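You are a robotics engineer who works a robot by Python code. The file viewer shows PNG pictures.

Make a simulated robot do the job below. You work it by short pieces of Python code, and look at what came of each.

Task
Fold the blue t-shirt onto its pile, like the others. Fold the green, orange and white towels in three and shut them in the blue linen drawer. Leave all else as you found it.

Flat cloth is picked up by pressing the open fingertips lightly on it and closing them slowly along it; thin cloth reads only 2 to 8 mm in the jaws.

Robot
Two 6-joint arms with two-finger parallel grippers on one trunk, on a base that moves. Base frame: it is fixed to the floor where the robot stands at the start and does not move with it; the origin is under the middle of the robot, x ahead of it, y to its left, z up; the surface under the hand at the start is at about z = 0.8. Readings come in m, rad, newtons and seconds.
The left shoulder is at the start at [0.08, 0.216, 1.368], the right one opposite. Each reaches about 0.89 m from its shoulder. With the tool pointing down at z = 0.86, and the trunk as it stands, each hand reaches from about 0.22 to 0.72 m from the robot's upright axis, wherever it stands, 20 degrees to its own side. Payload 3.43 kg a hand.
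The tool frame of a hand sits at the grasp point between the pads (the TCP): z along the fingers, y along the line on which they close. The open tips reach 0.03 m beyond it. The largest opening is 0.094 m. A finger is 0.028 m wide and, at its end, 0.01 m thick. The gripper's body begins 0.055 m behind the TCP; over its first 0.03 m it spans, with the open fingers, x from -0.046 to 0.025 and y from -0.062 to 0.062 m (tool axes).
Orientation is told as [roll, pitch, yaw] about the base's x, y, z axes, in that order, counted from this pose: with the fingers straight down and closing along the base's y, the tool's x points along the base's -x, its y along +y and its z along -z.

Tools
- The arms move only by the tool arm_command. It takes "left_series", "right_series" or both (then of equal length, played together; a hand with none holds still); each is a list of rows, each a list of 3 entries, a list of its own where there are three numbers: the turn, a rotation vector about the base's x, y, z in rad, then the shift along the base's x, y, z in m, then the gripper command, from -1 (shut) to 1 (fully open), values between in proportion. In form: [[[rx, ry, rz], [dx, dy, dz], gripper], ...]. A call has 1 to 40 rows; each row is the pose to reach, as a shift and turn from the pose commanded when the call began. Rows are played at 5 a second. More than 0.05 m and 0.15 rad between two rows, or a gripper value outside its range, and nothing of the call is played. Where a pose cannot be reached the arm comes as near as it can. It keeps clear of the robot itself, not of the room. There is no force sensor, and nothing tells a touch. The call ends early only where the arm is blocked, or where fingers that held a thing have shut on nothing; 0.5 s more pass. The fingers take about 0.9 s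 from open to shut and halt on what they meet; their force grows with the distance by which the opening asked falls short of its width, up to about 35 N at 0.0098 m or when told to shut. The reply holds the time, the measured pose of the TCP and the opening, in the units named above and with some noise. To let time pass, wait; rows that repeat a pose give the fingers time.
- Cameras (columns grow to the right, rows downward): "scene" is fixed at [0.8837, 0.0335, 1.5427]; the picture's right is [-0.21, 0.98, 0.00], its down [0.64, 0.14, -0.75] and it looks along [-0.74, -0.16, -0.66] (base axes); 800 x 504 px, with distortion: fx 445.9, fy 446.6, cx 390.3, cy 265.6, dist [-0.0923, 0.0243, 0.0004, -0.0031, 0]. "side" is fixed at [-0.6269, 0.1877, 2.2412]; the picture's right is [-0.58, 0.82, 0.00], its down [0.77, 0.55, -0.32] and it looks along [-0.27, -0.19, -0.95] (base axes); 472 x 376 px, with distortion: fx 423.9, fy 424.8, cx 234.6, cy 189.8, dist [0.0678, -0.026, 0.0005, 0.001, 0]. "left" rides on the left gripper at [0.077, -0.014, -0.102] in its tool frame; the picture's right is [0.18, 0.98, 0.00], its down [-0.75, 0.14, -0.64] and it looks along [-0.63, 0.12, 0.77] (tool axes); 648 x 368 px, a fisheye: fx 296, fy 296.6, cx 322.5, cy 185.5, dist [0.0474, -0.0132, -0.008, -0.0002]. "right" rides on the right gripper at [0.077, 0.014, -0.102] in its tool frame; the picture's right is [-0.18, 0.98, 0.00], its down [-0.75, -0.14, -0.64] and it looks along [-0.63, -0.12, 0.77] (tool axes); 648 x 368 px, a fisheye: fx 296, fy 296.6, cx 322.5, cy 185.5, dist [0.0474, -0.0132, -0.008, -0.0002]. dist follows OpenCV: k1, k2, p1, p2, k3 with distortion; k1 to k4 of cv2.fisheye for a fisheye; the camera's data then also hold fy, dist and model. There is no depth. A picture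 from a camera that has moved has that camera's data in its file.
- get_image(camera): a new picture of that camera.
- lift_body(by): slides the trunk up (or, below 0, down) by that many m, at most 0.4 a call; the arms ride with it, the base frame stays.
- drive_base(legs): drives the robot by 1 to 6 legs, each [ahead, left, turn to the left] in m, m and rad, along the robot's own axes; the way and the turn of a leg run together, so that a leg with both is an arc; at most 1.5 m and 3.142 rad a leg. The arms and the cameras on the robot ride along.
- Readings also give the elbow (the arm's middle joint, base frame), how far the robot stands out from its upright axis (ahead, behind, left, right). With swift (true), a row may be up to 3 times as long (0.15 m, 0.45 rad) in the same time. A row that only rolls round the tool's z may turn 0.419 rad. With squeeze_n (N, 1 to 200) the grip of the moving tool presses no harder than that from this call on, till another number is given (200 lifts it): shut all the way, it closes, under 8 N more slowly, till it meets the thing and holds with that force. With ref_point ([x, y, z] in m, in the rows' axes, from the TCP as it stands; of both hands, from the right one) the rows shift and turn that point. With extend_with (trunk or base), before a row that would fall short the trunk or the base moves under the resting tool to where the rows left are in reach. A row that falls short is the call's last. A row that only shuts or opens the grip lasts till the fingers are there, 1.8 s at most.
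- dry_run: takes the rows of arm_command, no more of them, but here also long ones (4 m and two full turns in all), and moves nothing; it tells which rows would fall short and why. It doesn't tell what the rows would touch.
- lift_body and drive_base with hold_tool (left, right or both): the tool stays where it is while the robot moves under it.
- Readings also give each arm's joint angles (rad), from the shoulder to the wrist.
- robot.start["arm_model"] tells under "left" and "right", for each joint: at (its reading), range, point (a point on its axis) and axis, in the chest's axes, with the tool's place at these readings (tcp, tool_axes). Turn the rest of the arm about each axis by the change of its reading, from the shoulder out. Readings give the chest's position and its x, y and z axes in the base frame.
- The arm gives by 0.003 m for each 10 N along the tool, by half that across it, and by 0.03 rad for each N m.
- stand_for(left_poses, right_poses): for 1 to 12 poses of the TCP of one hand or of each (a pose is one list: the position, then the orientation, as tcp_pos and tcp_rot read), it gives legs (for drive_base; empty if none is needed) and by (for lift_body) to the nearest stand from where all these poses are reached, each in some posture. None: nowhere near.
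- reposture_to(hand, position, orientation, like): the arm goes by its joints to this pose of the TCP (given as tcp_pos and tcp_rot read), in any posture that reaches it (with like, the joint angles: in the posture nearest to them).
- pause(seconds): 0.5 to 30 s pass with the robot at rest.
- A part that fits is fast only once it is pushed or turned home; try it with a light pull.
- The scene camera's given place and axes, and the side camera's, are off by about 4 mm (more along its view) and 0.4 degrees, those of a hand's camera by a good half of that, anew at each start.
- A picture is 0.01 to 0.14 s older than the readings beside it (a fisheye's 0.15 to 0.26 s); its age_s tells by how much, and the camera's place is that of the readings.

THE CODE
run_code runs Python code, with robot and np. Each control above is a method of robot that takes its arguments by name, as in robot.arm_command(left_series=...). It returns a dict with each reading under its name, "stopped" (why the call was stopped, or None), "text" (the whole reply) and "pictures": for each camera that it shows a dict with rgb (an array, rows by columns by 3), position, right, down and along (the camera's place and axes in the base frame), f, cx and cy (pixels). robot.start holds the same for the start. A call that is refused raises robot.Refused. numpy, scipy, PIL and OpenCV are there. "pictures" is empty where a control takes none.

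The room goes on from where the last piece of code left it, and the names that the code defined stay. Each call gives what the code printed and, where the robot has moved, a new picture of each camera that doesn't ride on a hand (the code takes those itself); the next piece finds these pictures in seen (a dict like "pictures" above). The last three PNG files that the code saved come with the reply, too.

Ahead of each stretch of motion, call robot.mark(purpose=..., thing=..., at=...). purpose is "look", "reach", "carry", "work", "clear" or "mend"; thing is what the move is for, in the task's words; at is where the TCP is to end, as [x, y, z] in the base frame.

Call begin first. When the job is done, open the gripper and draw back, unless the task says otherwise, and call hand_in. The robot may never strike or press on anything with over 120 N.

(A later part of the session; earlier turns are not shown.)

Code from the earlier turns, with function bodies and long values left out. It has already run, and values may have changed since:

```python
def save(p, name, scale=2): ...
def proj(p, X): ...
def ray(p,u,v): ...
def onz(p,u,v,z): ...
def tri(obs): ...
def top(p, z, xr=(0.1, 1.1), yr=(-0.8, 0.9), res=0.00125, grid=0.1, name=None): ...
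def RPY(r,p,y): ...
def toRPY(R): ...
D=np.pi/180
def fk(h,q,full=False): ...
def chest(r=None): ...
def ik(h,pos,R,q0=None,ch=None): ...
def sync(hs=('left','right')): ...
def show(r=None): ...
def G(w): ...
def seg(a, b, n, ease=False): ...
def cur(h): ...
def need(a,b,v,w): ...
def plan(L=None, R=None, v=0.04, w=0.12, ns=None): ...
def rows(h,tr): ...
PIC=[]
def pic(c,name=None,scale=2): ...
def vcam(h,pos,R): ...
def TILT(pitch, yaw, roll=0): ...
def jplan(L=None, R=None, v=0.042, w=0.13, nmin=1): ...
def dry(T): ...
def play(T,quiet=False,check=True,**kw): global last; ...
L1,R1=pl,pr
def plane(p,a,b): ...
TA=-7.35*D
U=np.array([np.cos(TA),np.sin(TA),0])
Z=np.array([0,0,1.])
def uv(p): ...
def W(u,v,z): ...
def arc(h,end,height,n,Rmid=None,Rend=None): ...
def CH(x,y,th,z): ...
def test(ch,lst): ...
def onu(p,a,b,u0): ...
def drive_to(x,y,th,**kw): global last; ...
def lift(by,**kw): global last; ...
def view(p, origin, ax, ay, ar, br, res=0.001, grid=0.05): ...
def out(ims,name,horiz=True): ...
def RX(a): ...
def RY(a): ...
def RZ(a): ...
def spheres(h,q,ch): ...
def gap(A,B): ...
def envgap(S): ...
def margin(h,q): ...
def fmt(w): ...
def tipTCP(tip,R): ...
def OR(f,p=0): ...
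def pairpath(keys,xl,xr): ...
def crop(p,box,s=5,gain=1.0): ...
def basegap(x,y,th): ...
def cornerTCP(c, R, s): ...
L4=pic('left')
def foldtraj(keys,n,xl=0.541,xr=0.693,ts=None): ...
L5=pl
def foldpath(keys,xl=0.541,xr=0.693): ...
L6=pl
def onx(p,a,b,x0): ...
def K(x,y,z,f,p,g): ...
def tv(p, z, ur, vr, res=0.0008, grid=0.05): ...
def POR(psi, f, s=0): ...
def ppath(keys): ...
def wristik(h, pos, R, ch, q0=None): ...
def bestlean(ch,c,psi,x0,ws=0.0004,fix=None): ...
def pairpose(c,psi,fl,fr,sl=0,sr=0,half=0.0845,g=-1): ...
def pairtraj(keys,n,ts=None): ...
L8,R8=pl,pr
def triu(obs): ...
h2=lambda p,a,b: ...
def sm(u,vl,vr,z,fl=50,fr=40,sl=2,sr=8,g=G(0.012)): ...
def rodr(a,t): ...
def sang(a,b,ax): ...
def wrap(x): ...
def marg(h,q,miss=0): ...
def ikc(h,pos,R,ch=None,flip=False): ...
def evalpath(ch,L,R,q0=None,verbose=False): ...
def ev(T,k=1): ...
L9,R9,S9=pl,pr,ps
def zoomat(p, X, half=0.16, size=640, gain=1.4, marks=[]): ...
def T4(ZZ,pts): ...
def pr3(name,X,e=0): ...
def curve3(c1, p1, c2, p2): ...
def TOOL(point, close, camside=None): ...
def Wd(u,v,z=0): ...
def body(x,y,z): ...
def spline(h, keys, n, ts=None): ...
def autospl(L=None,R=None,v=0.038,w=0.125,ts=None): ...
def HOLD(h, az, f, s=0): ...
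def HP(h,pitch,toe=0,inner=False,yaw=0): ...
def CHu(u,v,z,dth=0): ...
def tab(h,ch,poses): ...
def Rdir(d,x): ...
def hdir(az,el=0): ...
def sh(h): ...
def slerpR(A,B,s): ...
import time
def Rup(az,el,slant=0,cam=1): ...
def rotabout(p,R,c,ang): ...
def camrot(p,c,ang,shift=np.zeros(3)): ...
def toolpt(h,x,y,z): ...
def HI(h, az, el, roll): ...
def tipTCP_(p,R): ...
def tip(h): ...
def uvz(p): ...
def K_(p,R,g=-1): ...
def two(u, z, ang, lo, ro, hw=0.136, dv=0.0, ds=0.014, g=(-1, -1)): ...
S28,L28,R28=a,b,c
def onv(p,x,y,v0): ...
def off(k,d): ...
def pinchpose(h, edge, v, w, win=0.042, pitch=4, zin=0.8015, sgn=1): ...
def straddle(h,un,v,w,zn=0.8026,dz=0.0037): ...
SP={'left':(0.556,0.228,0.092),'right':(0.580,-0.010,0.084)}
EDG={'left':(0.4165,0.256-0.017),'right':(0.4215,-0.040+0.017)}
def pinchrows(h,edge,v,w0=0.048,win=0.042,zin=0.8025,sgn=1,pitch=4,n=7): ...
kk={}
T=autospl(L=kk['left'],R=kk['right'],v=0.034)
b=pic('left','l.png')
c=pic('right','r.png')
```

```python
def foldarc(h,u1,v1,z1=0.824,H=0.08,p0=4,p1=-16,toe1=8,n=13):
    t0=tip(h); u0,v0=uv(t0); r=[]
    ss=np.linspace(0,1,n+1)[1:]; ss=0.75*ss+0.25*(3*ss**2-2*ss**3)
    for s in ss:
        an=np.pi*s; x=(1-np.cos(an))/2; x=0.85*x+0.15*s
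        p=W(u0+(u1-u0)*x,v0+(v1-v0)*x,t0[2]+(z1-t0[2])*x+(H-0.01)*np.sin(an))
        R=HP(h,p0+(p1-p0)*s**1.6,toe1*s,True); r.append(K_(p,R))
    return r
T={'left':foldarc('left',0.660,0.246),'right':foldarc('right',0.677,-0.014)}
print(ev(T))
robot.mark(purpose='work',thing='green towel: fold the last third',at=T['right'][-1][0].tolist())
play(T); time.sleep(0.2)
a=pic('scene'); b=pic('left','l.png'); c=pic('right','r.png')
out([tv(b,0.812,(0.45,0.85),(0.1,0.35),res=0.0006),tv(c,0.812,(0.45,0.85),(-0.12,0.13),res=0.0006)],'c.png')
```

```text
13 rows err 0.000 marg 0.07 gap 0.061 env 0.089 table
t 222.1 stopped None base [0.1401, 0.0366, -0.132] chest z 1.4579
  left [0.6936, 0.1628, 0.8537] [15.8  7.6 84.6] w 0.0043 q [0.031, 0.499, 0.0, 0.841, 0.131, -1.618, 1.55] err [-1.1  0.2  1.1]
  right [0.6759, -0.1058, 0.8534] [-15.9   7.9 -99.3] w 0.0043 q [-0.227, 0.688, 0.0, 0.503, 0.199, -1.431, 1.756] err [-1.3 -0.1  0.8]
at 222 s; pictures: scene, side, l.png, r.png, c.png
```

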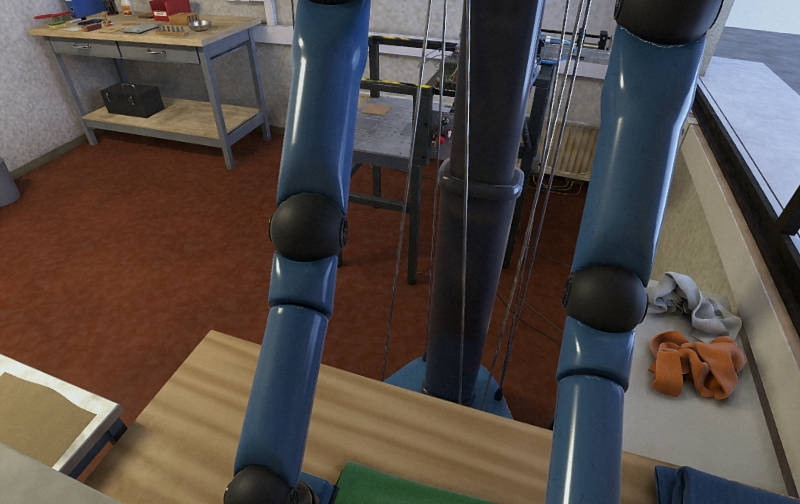

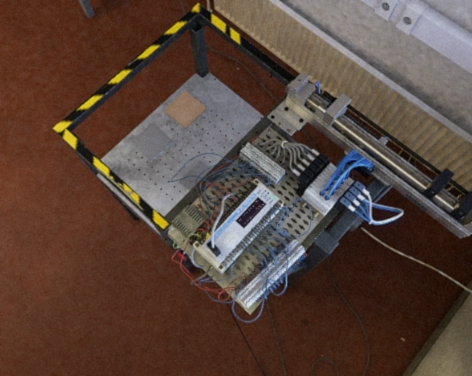

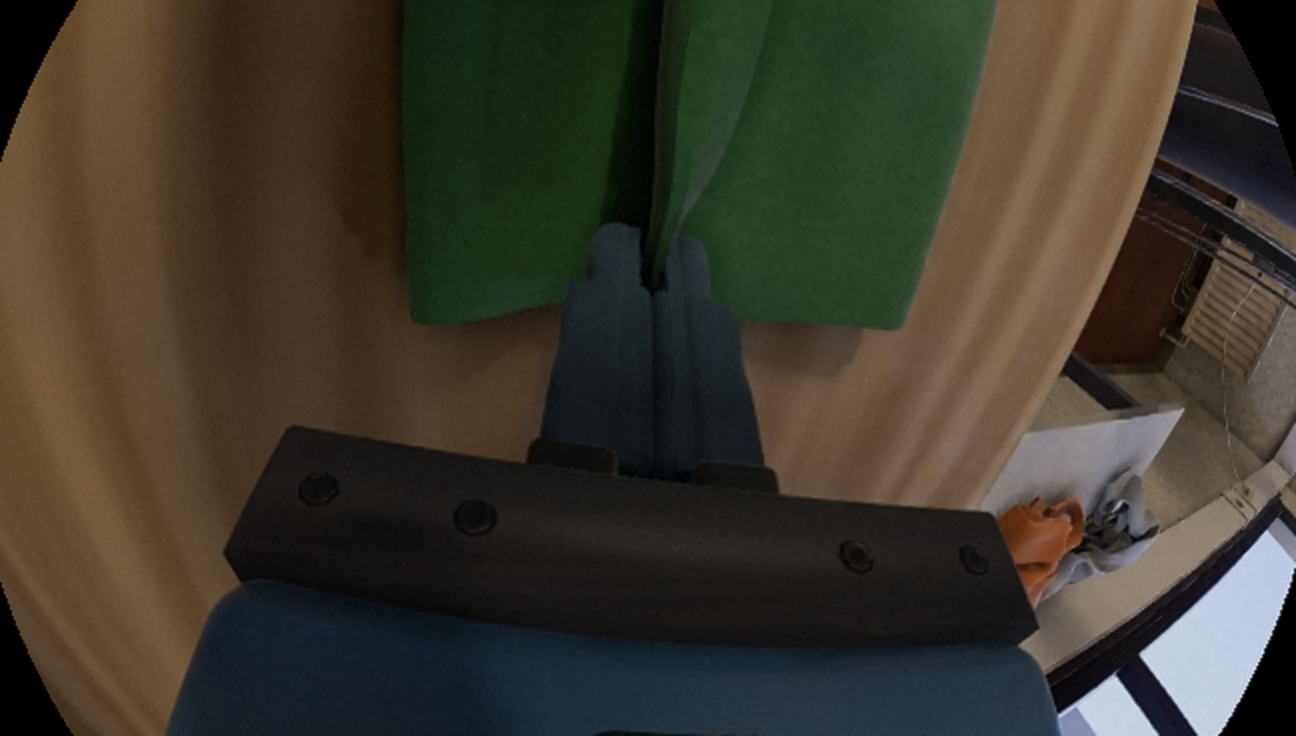

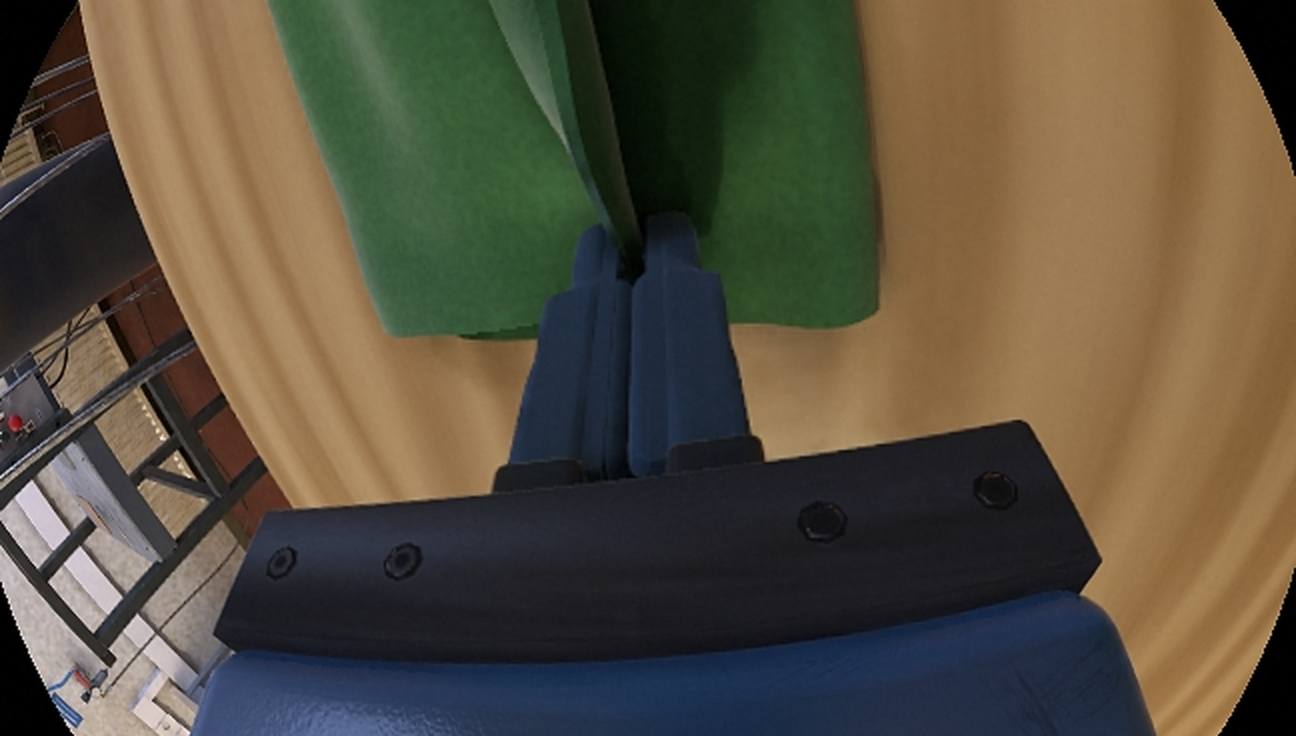

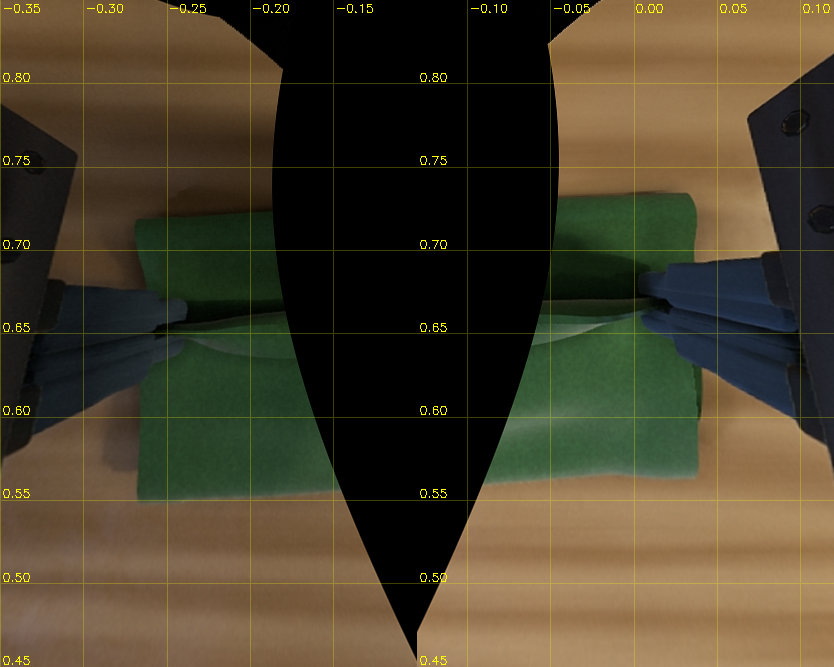

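```python
S33,L33,R33=a,b,c
zl=zoomat(b,W(0.665,0.21,0.845),half=0.05,size=750,gain=3.0); zr=zoomat(c,W(0.68,0.02,0.845),half=0.05,size=750,gain=2.6)
out([zl['show'],zr['show']],'d.png')
print(uvz(np.array(b['position'])),uvz(np.array(c['position'])),uvz(tip('left')),uvz(tip('right')))
```

```text
[0.711 0.189 0.958] [0.727 0.042 0.956] [0.66  0.246 0.824] [ 0.677 -0.014  0.824]
at 222 s; pictures: d.png
```

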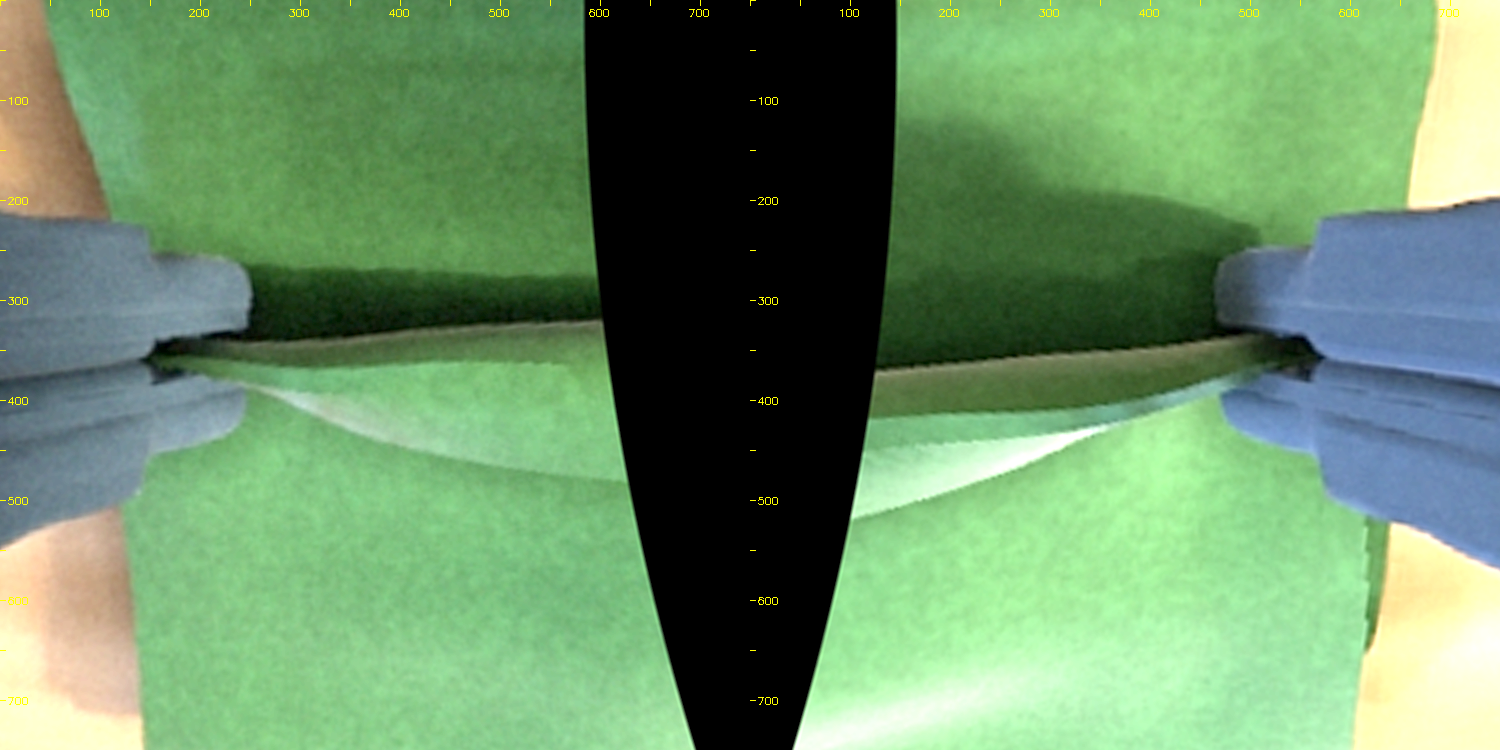

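```python
def releasesweep(h,sg=1,p0=-16,toe=8):
    t0=tip(h); r=[]
    for du,dz,w_,wl,pt in [(0.0,0.0,0.022,0.012,p0),(0.001,0.0,0.04,0.03,p0+2),(0.008,-0.001,0.045,0.043,p0+5),(0.02,-0.001,0.045,0.045,p0+8),(0.033,0.004,0.045,0.045,p0+11),(0.044,0.016,0.045,0.045,p0+14),(0.048,0.04,0.045,0.045,p0+18),(0.04,0.072,0.045,0.045,p0+22)]:
        R=HP(h,sg*pt,toe,True); n=sg*U*np.cos(pt*D)+Z*np.sin(pt*D)
        # rear pad follows (du,dz); keep the lower of the two tips at that height
        c_=t0+sg*U*du+Z*(dz+max(0,-n[2])*wl)+n*(wl/2-0.002)
        r.append(K_(c_,R,G(w_)))
    return r
T={h:releasesweep(h) for h in ('left','right')}
print(ev(T))
robot.mark(purpose='clear',thing='green towel',at=T['right'][-1][0].tolist())
play(T); time.sleep(0.3)
a=pic('scene'); b=pic('left','l.png'); c=pic('right','r.png')
out([tv(b,0.815,(0.45,0.85),(0.08,0.35),res=0.0006),tv(c,0.815,(0.45,0.85),(-0.12,0.15),res=0.0006)],'c.png')
```

```text
8 rows err 0.000 marg 0.03 gap 0.096 env 0.091 table
t 224.3 stopped None base [0.14, 0.0366, -0.132] chest z 1.4579
  left [0.7426, 0.1562, 0.9278] [-6.   8.1 81.6] w 0.0445 q [0.033, 0.353, 0.0, 1.335, 0.145, -1.585, 1.541] err [-0.8 -0.2  0.1]
  right [0.725, -0.1118, 0.9273] [  5.9   8.  -96.3] w 0.0449 q [-0.239, 0.459, 0.0, 1.166, 0.113, -1.494, 1.792] err [-0.9  0.2 -0.4]
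at 224 s; pictures: scene, side, l.png, r.png, c.png
```

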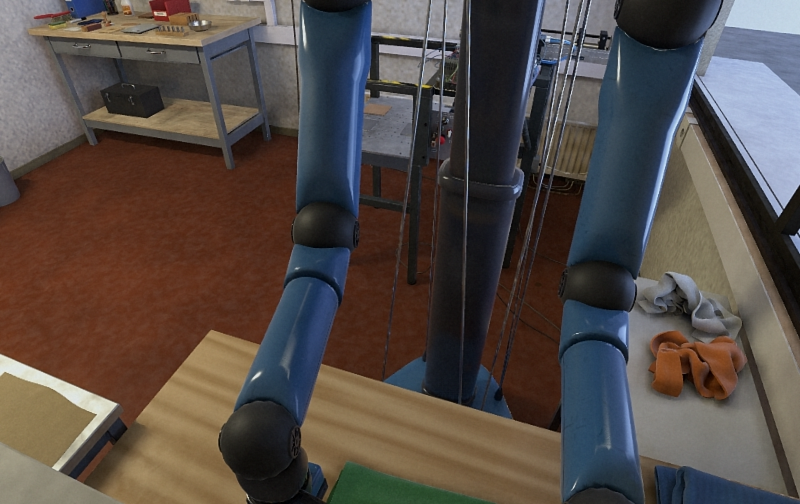

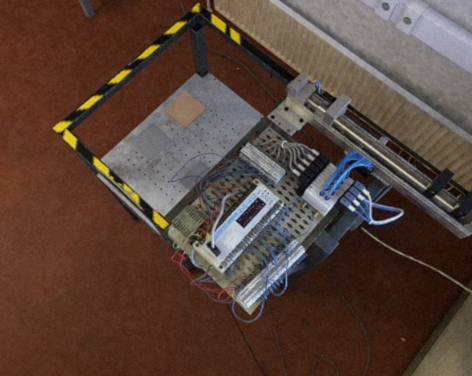

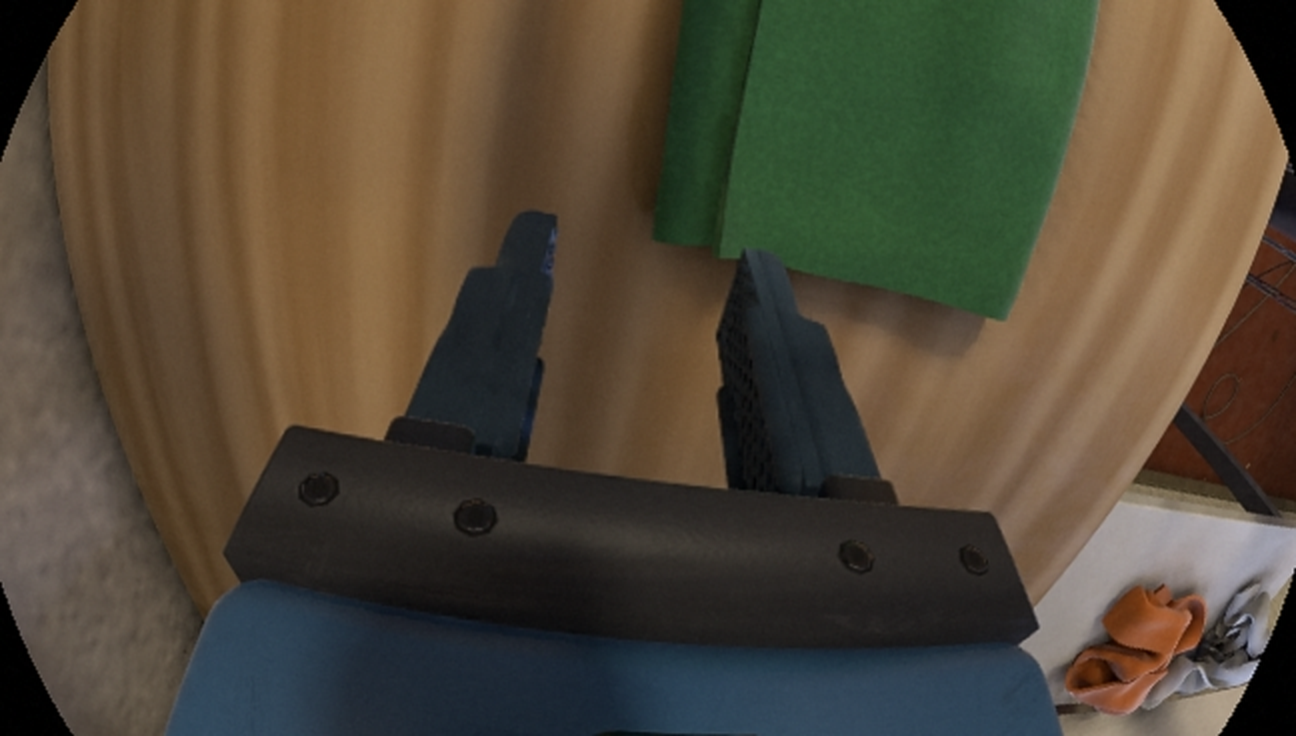

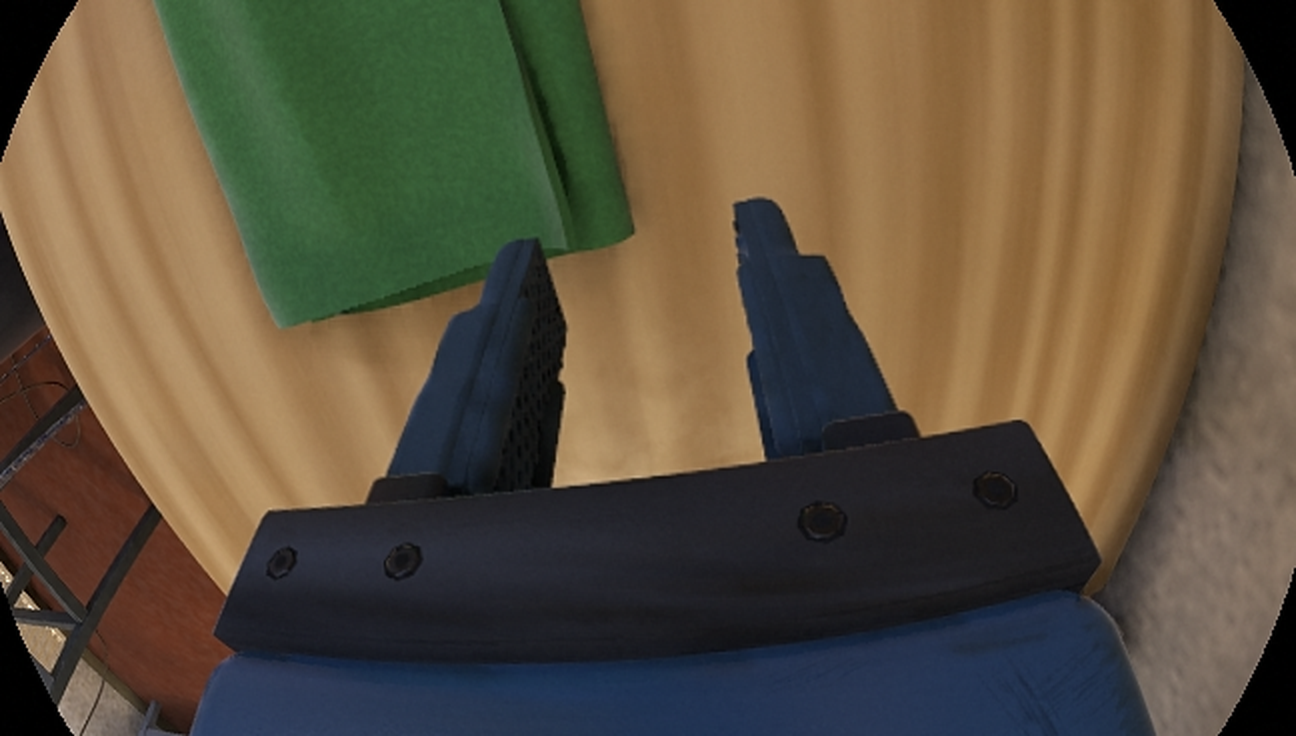

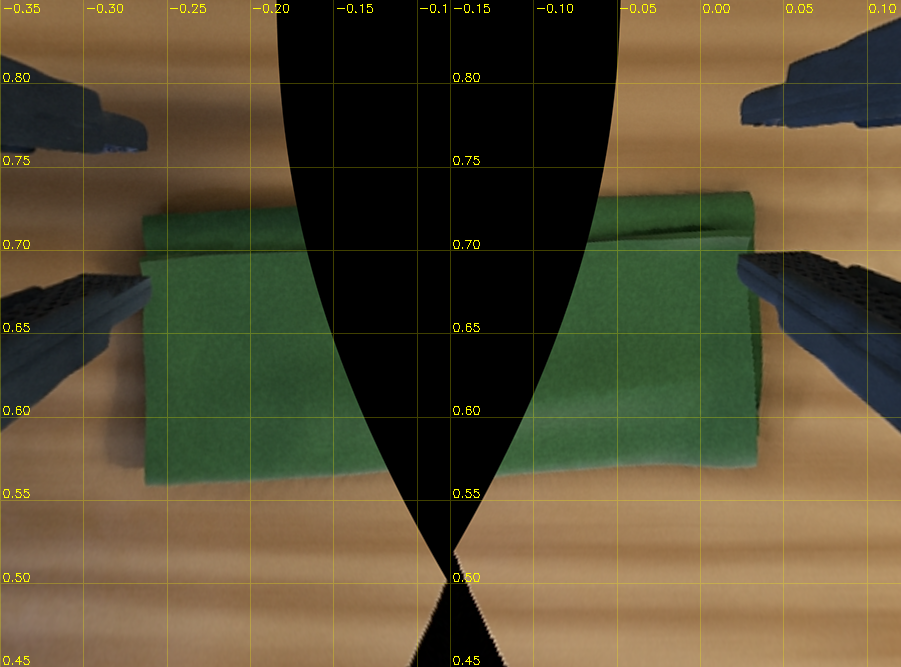

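```python
S34,L34,R34=a,b,c
XO=W(0.13,0.60,0.75)
cands={'L4':L4,'L5':L5,'L6':L6,'L8':L8,'L9':L9,'R8':R8,'R9':R9,'L1':L1,'R28':R28,'L34':L34,'R20':None}
for k_,p_ in cands.items():
    if isinstance(p_,dict) and 'rgb' in p_:
        print(k_,uvz(np.array(p_['position'])),np.round(np.linalg.norm(np.array(p_['position'])-XO),2),np.round(proj(p_,XO)))
rank=sorted([(np.linalg.norm(np.array(p_['position'])-XO),i) for i,p_ in enumerate([q if isinstance(q,dict) else q[-1] for q in PIC]) if 40<np.ravel(proj(p_,XO))[0]<610 and 20<np.ravel(proj(p_,XO))[1]<260])
print(type(PIC[0]),[(round(d_,2),i) for d_,i in rank[:20]])
zo=zoomat(a,XO,half=0.16,size=900,gain=1.6)
out([zo['show']],'c.png')
```

```text
L4 [0.379 0.349 1.132] 0.52 [349. 211.]
L5 [0.498 0.365 1.14 ] 0.59 [570. 100.]
L6 [0.514 0.186 1.14 ] 0.69 [505. 135.]
L8 [0.378 0.697 1.314] 0.62 [311. 375.]
L9 [0.349 0.635 1.167] 0.47 [294. 268.]
R8 [0.447 0.409 1.262] 0.63 [456. 251.]
R9 [0.477 0.286 1.148] 0.61 [326. 213.]
L1 [0.484 0.258 1.212] 0.67 [544. 307.]
R28 [ 0.292 -0.107  1.251] 0.88 [183. 126.]
L34 [0.719 0.189 1.041] 0.78 [560. 325.]
<class 'dict'> [(np.float64(0.25), 83), (np.float64(0.28), 81), (np.float64(0.52), 32), (np.float64(0.59), 38), (np.float64(0.61), 79), (np.float64(0.63), 63), (np.float64(0.69), 41), (np.float64(0.73), 60), (np.float64(0.76), 47), (np.float64(0.82), 48), (np.float64(0.88), 122), (np.float64(0.89), 85), (np.float64(0.89), 90), (np.float64(0.94), 125), (np.float64(0.98), 51), (np.float64(0.99), 93)]
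at 224 s; pictures: c.png
```

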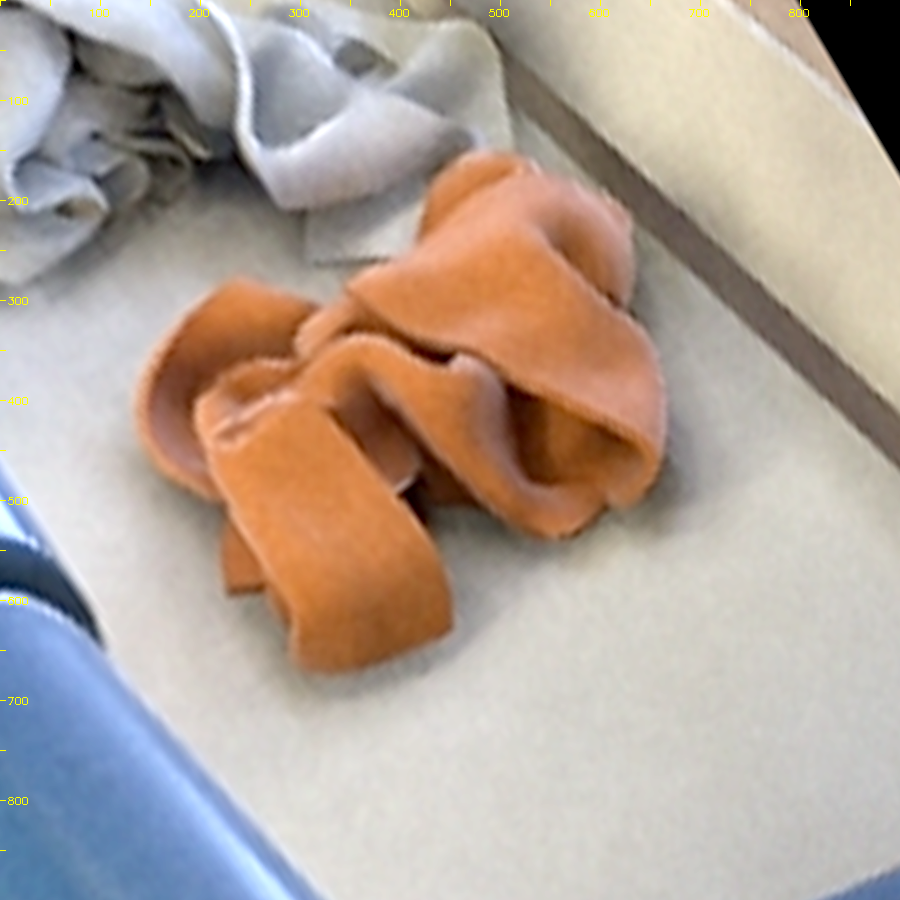

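```python
VS={i:zoomat(PIC[i],XO,half=0.14,size=700,gain=1.5) for i in (83,81,32,38,79,63,122,41)}
for i in VS: print(i,uvz(np.array(PIC[i]['position'])))
out([VS[83]['show'],VS[81]['show']],'c.png'); out([VS[32]['show'],VS[38]['show']],'d.png'); out([VS[79]['show'],VS[122]['show']],'e.png')
```

```text
83 [0.242 0.4   0.853]
81 [0.237 0.392 0.912]
32 [0.379 0.349 1.132]
38 [0.498 0.365 1.14 ]
79 [0.477 0.286 1.148]
63 [0.447 0.409 1.262]
122 [ 0.292 -0.107  1.251]
41 [0.514 0.186 1.14 ]
at 224 s; pictures: c.png, d.png, e.png
```

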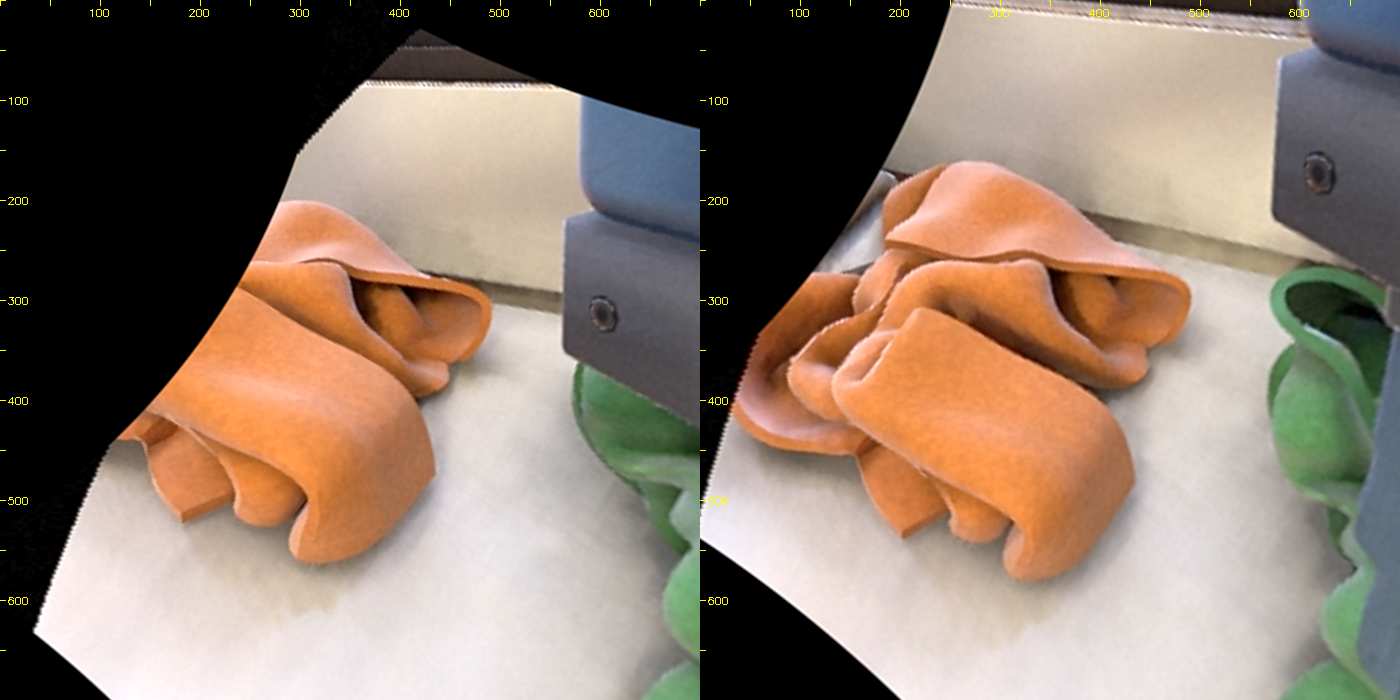

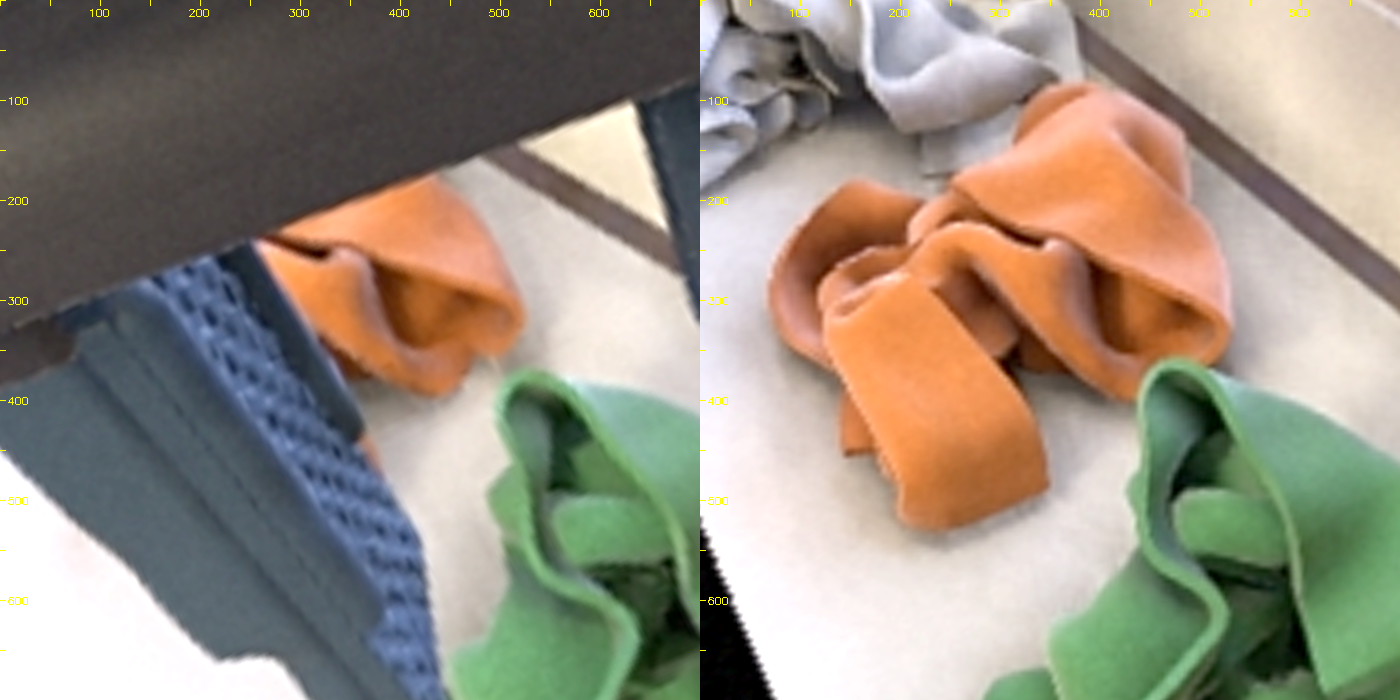

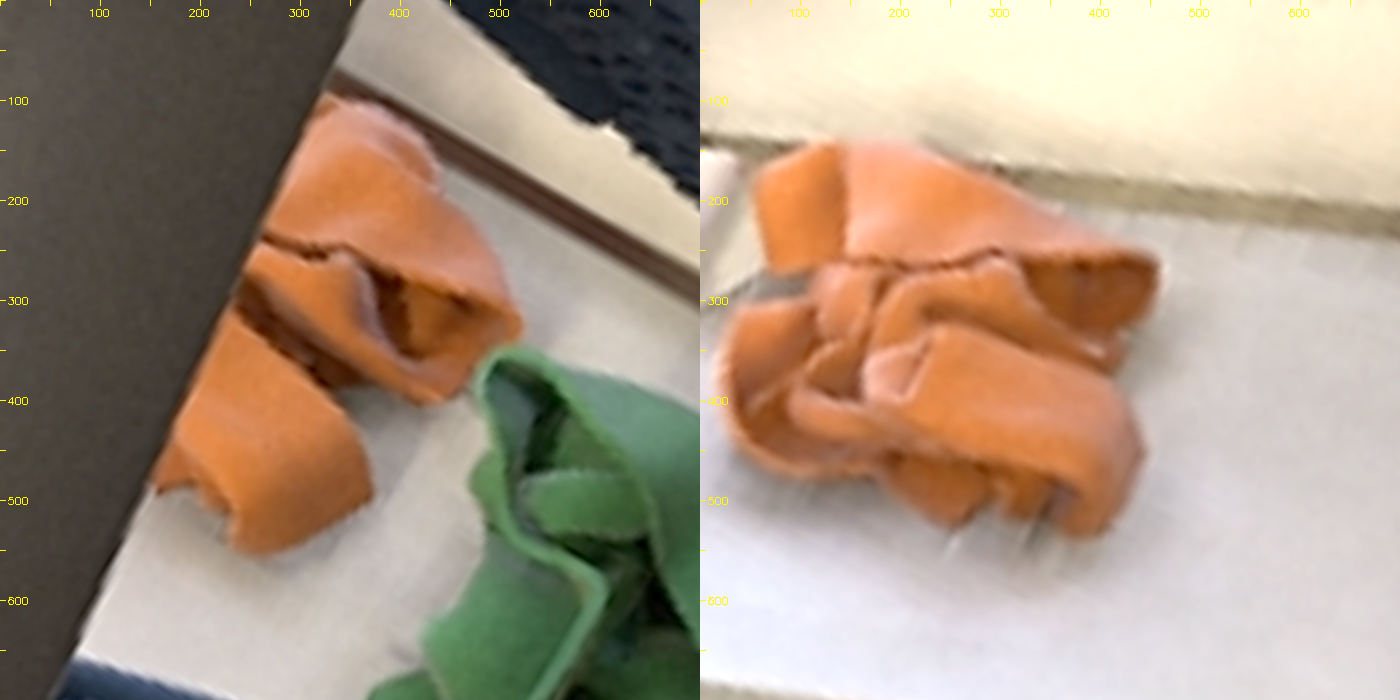

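```python
print('C1',triu([(VS[81],187,241),(VS[38],248,184),(zo,345,286),(VS[122],146,260)]))
print('C2',triu([(VS[81],204,537),(VS[83],183,520),(VS[38],143,454),(zo,226,592)]))
print('C3',triu([(VS[81],220,308),(VS[38],210,273),(VS[122],232,330),(VS[83],238,286)]))
C1=tri([(VS[81],187,241),(VS[38],248,184),(zo,345,286),(VS[122],146,260)])[0]
ZZ=[zoomat(p_,C1,half=0.06,size=600,gain=1.5,marks=[C1]) for p_ in (PIC[81],PIC[38],a,PIC[122],PIC[41],PIC[63])]
out([z_['show'] for z_ in ZZ[:3]],'c.png'); out([z_['show'] for z_ in ZZ[3:]],'d.png')
```

```text
C1 (array([0.049 , 0.6029, 0.7768]), array([ -4.1,   3.5,   4.3,   8.3,  -4.2, -20.7,   8.2,   4.8]))
C2 (array([0.1202, 0.5119, 0.7238]), array([ -0.6,   1.7,   1.9,   0.9,   3.6,  11.9,  -4.2, -15.8]))
C3 (array([0.0973, 0.5617, 0.7817]), array([ -2.7,  -1.7,  11.2,   3.9,  11.2,  -4.1, -22. ,   2.3]))
at 224 s; pictures: c.png, d.png
```

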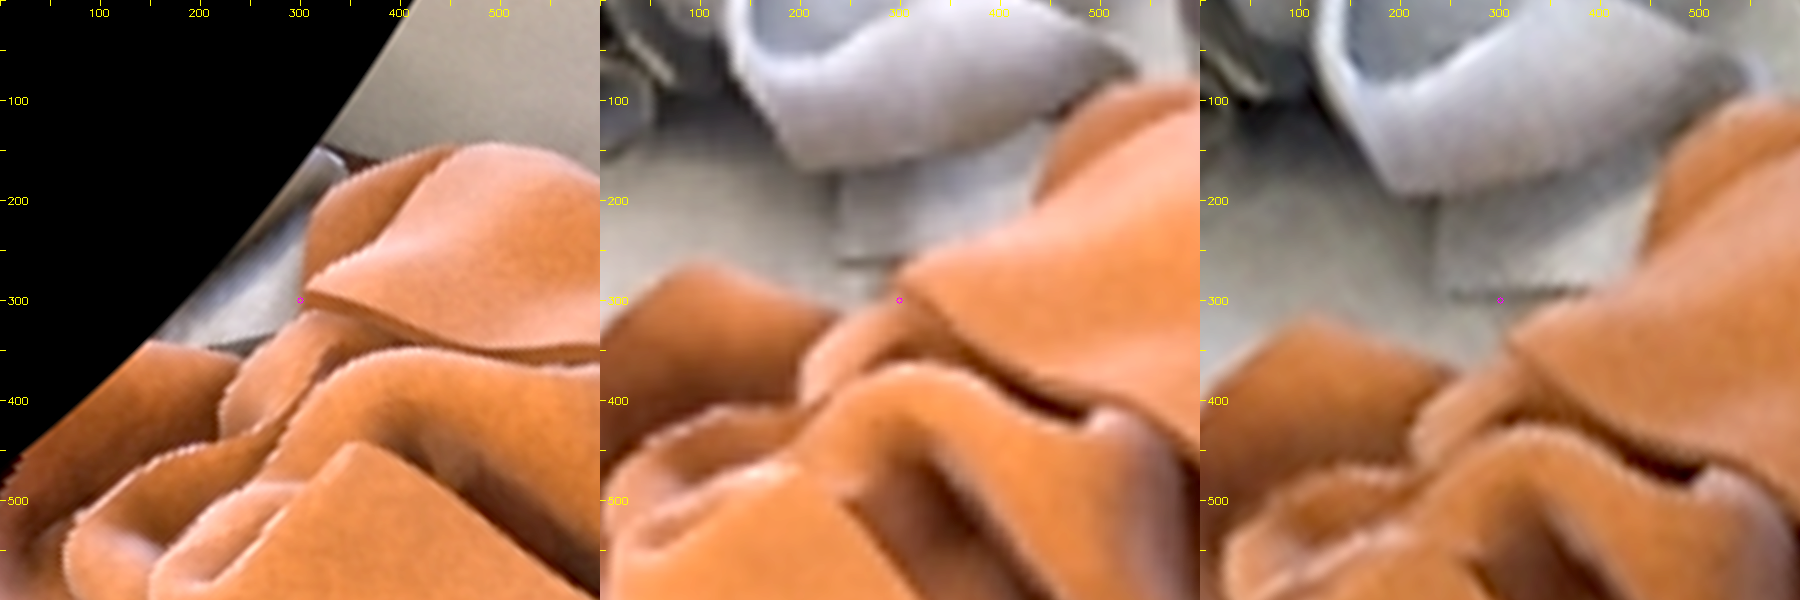

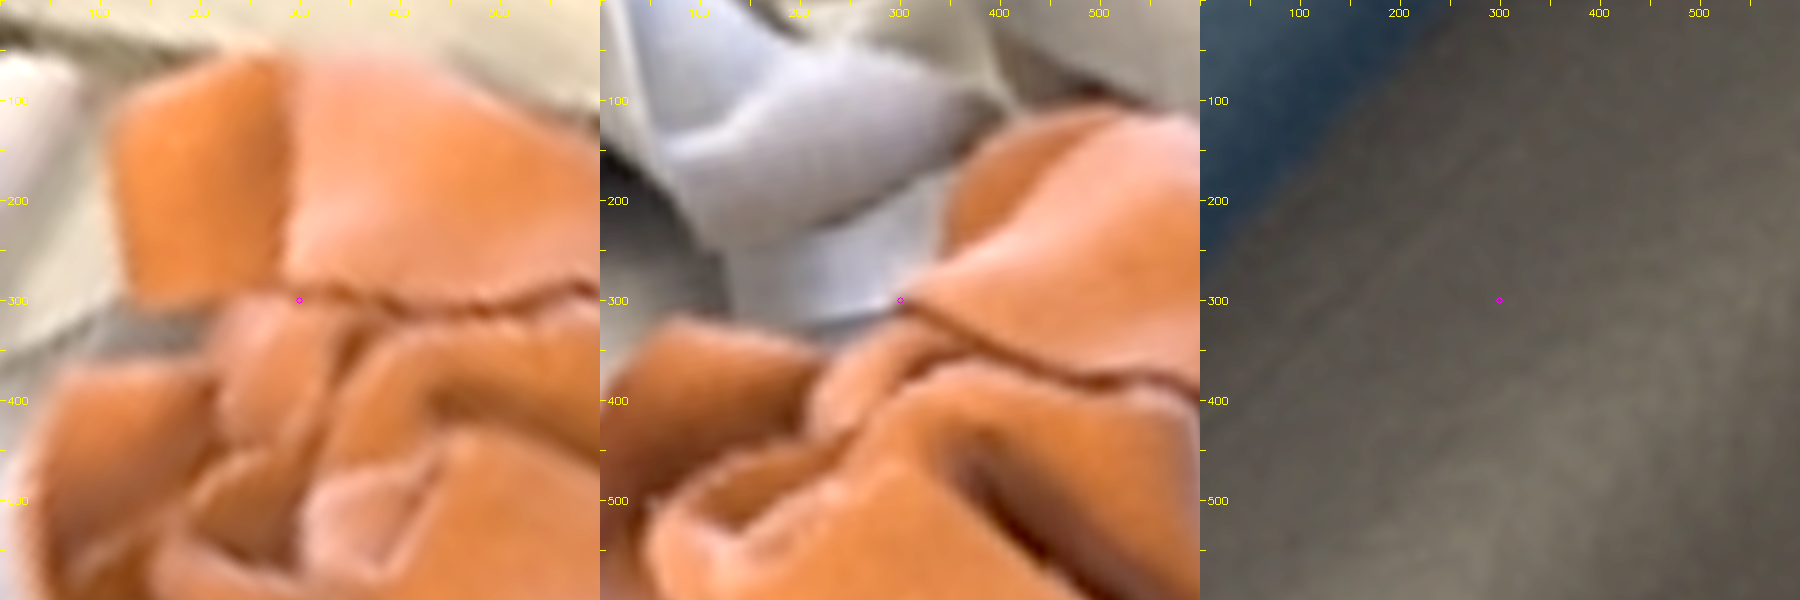

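```python
for ub,vb in [(-0.08,-0.14),(0.14,-0.14),(0.14,-0.15),(0.12,-0.15)]:
    p=W(ub,vb,0); print(ub,vb,basegap(p[0],p[1],TA))
C1=W(0.049,0.603,0.779)
def HZ(az,el,cam,roll=0):
    # pointing az (deg, left of +u), elevation el; camera on the right (+1) or left (-1); roll raises the camera
    d=hdir(TA+az*D,el); s_=np.cross(d,Z); s_/=np.linalg.norm(s_); up=np.cross(s_,d)
    return Rdir(d,cam*s_*np.cos(roll*D)+up*np.sin(roll*D))
for ub,vb in [(-0.08,-0.14),(-0.10,-0.12)]:
  ch=CHu(ub,vb,1.458)
  for az,el in [(70,-35),(55,-35),(60,-25)]:
    R_=HZ(az,el,1); P_=C1+Wd(0.016,0.018,0.002)
    tab('left',ch,[('g%d'%az,P_-0.03*R_[:,2],R_),('pre',P_-0.13*R_[:,2],R_)])
  tab('left',ch,[('up',W(0.08,0.56,1.1),HZ(60,-25,1)),('up2',W(0.12,0.56,1.33),HZ(55,-5,1)),('front',W(0.49,-0.10,1.39),HZ(10,-2,1))])
```

```text
-0.08 -0.14 {'leg': 0.248, 'cart': 0.254, 'cable': 0.33}
0.14 -0.14 {'leg': 0.035, 'cart': 0.254, 'cable': 0.11}
0.14 -0.15 {'leg': 0.032, 'cart': 0.264, 'cable': 0.11}
0.12 -0.15 {'leg': 0.051, 'cart': 0.264, 'cable': 0.13}
  g70      [ 1.57  0.21  0.    0.82  1.25 -0.3   0.13] miss 0.000 marg 0.30 env -0.005 cart | flip [-1.89  0.3  -3.01] -0.01
  pre      [ 1.67 -0.12  0.    1.42  0.79 -0.53  0.59] miss 0.000 marg 0.20 env 0.053 cart | flip [-2.36  0.53 -2.55] 0.20
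  g55      [ 1.69  0.32  0.    0.65  1.34 -0.59 -0.2 ] miss 0.000 marg 0.18 env -0.005 cart | flip [-1.8   0.59  2.94] 0.06
  pre      [ 1.85  0.    0.    1.29  1.   -0.86  0.16] miss 0.000 marg 0.02 env 0.053 cart | flip [-2.14  0.86 -2.98] 0.02
  g60      [ 1.68  0.4   0.    0.35  2.   -0.64 -0.82] miss 0.000 marg -0.00 env -0.024 cart | flip [-1.14  0.64  2.32] -0.00
  pre      [ 1.87 -0.03  0.    1.15  1.41 -0.74 -0.21] miss 0.000 marg -0.00 env 0.018 cart | flip [-1.73  0.74  2.94] -0.00
  up       [ 1.61 -0.05  0.    2.03  0.61 -1.01  0.95] miss 0.000 marg 0.26 env 0.274 wall | flip [-2.53  1.01 -2.19] 0.26
  up2      [ 1.56  0.19  0.    2.34  0.66 -1.16  1.21] miss 0.000 marg 0.22 env 0.282 wall | flip [-2.48  1.16 -1.93] 0.22
  front    [-0.63  0.39  0.    2.25 -0.86 -1.26  1.95] miss 0.000 marg 0.32 env 0.370 table | flip [ 2.28  1.26 -1.2 ] 0.32
  g70      [ 1.51  0.14  0.    0.92  1.12 -0.26  0.29] miss 0.000 marg 0.35 env -0.005 cart | flip [-2.02  0.26 -2.85] 0.15
  pre      [ 1.6  -0.18  0.    1.47  0.72 -0.48  0.68] miss 0.000 marg 0.26 env 0.053 cart | flip [-2.42  0.48 -2.46] 0.26
  g55      [ 1.64  0.22  0.    0.8   1.28 -0.57 -0.09] miss 0.000 marg 0.23 env -0.005 cart | flip [-1.87  0.57  3.05] -0.05
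  pre      [ 1.81 -0.07  0.    1.36  0.99 -0.83  0.2 ] miss 0.000 marg 0.06 env 0.053 cart | flip [-2.16  0.83 -2.94] 0.06
  g60      [ 1.63  0.25  0.    0.61  1.91 -0.56 -0.67] miss 0.000 marg 0.23 env -0.024 cart | flip [-1.23  0.56  2.48] 0.23
  pre      [ 1.82 -0.1   0.    1.22  1.42 -0.69 -0.19] miss 0.000 marg 0.05 env 0.018 cart | flip [-1.73  0.69  2.95] 0.05
  up       [ 1.55 -0.11  0.    2.09  0.55 -0.98  1.01] miss 0.000 marg 0.32 env 0.274 wall | flip [-2.59  0.98 -2.13] 0.27
  up2      [ 1.49  0.15  0.    2.4   0.59 -1.15  1.25] miss 0.000 marg 0.16 env 0.282 wall | flip [-2.55  1.15 -1.89] 0.16
  front    [-0.64  0.44  0.    2.15 -0.88 -1.24  1.99] miss 0.000 marg 0.33 env 0.383 table | flip [ 2.26  1.24 -1.15] 0.33
at 224 s; pictures: none, as the robot has not moved
```

```python
p=W(-0.09,-0.135,0)
robot.mark(purpose='reach',thing='orange towel',at=W(0.03,0.53,0.87).tolist())
drive_to(p[0],p[1],TA)
Rg=HZ(68,-42,1); P_=C1+Wd(0.016,0.018,0.002); pre=P_-0.12*Rg[:,2]
p0,R0_,_=cur('left'); s0=sh('left')
def around(h,p0,p1,s,lift=0.0):
    s0=sh(h); a0=np.arctan2(*(p0-s0)[1::-1]); a1=np.arctan2(*(p1-s0)[1::-1]); r0=np.hypot(*(p0-s0)[:2]); r1=np.hypot(*(p1-s0)[:2])
    q=s0+hdir(a0+(a1-a0)*s)*(r0+(r1-r0)*s); q[2]=p0[2]+(p1[2]-p0[2])*s+lift*np.sin(np.pi*s); return q
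kl=[(around('left',p0,pre,s,0.04),slerpR(R0_,Rg,s),G(0.04)) for s in (0.25,0.5,0.75,1.0)]
T=autospl(L=kl,v=0.044); print(ev(T))
play(T); time.sleep(0.2)
a=pic('scene'); b=pic('left','l.png')
zl=zoomat(b,C1,half=0.07,size=800,gain=1.4,marks=[C1]); zs=zoomat(a,C1,half=0.12,size=800,gain=1.5,marks=[C1])
out([zl['show'],zs['show']],'c.png')
```

```text
t 227.1 stopped None base [-0.1054, -0.1223, -0.126] chest z 1.4579
  left [0.4948, 0.0003, 0.9288] [-6.   8.  81.6] w 0.0445 q [0.035, 0.353, 0.0, 1.333, 0.145, -1.587, 1.539] err [0. 0. 0.]
  right [0.4778, -0.2686, 0.9285] [  6.    8.1 -96.2] w 0.0449 q [-0.239, 0.461, 0.0, 1.164, 0.113, -1.494, 1.791] err [0. 0. 0.]
17 rows err 0.000 marg 0.24 gap 0.138 env 0.069 cart
t 231.1 stopped None base [-0.1052, -0.1222, -0.126] chest z 1.4579
  left [0.1008, 0.5308, 0.8602] [-48.3   0.  150.5] w 0.0417 q [1.628, -0.061, 0.0, 1.44, 0.545, -0.66, 0.82] err [ 0.6  0.9 -1.1]
  right [0.4789, -0.2678, 0.9279] [  5.9   8.  -96.2] w 0.0449 q [-0.239, 0.461, 0.0, 1.166, 0.113, -1.494, 1.791] err [ 1.1  0.8 -0.6]
at 231 s; pictures: scene, side, l.png, c.png
```

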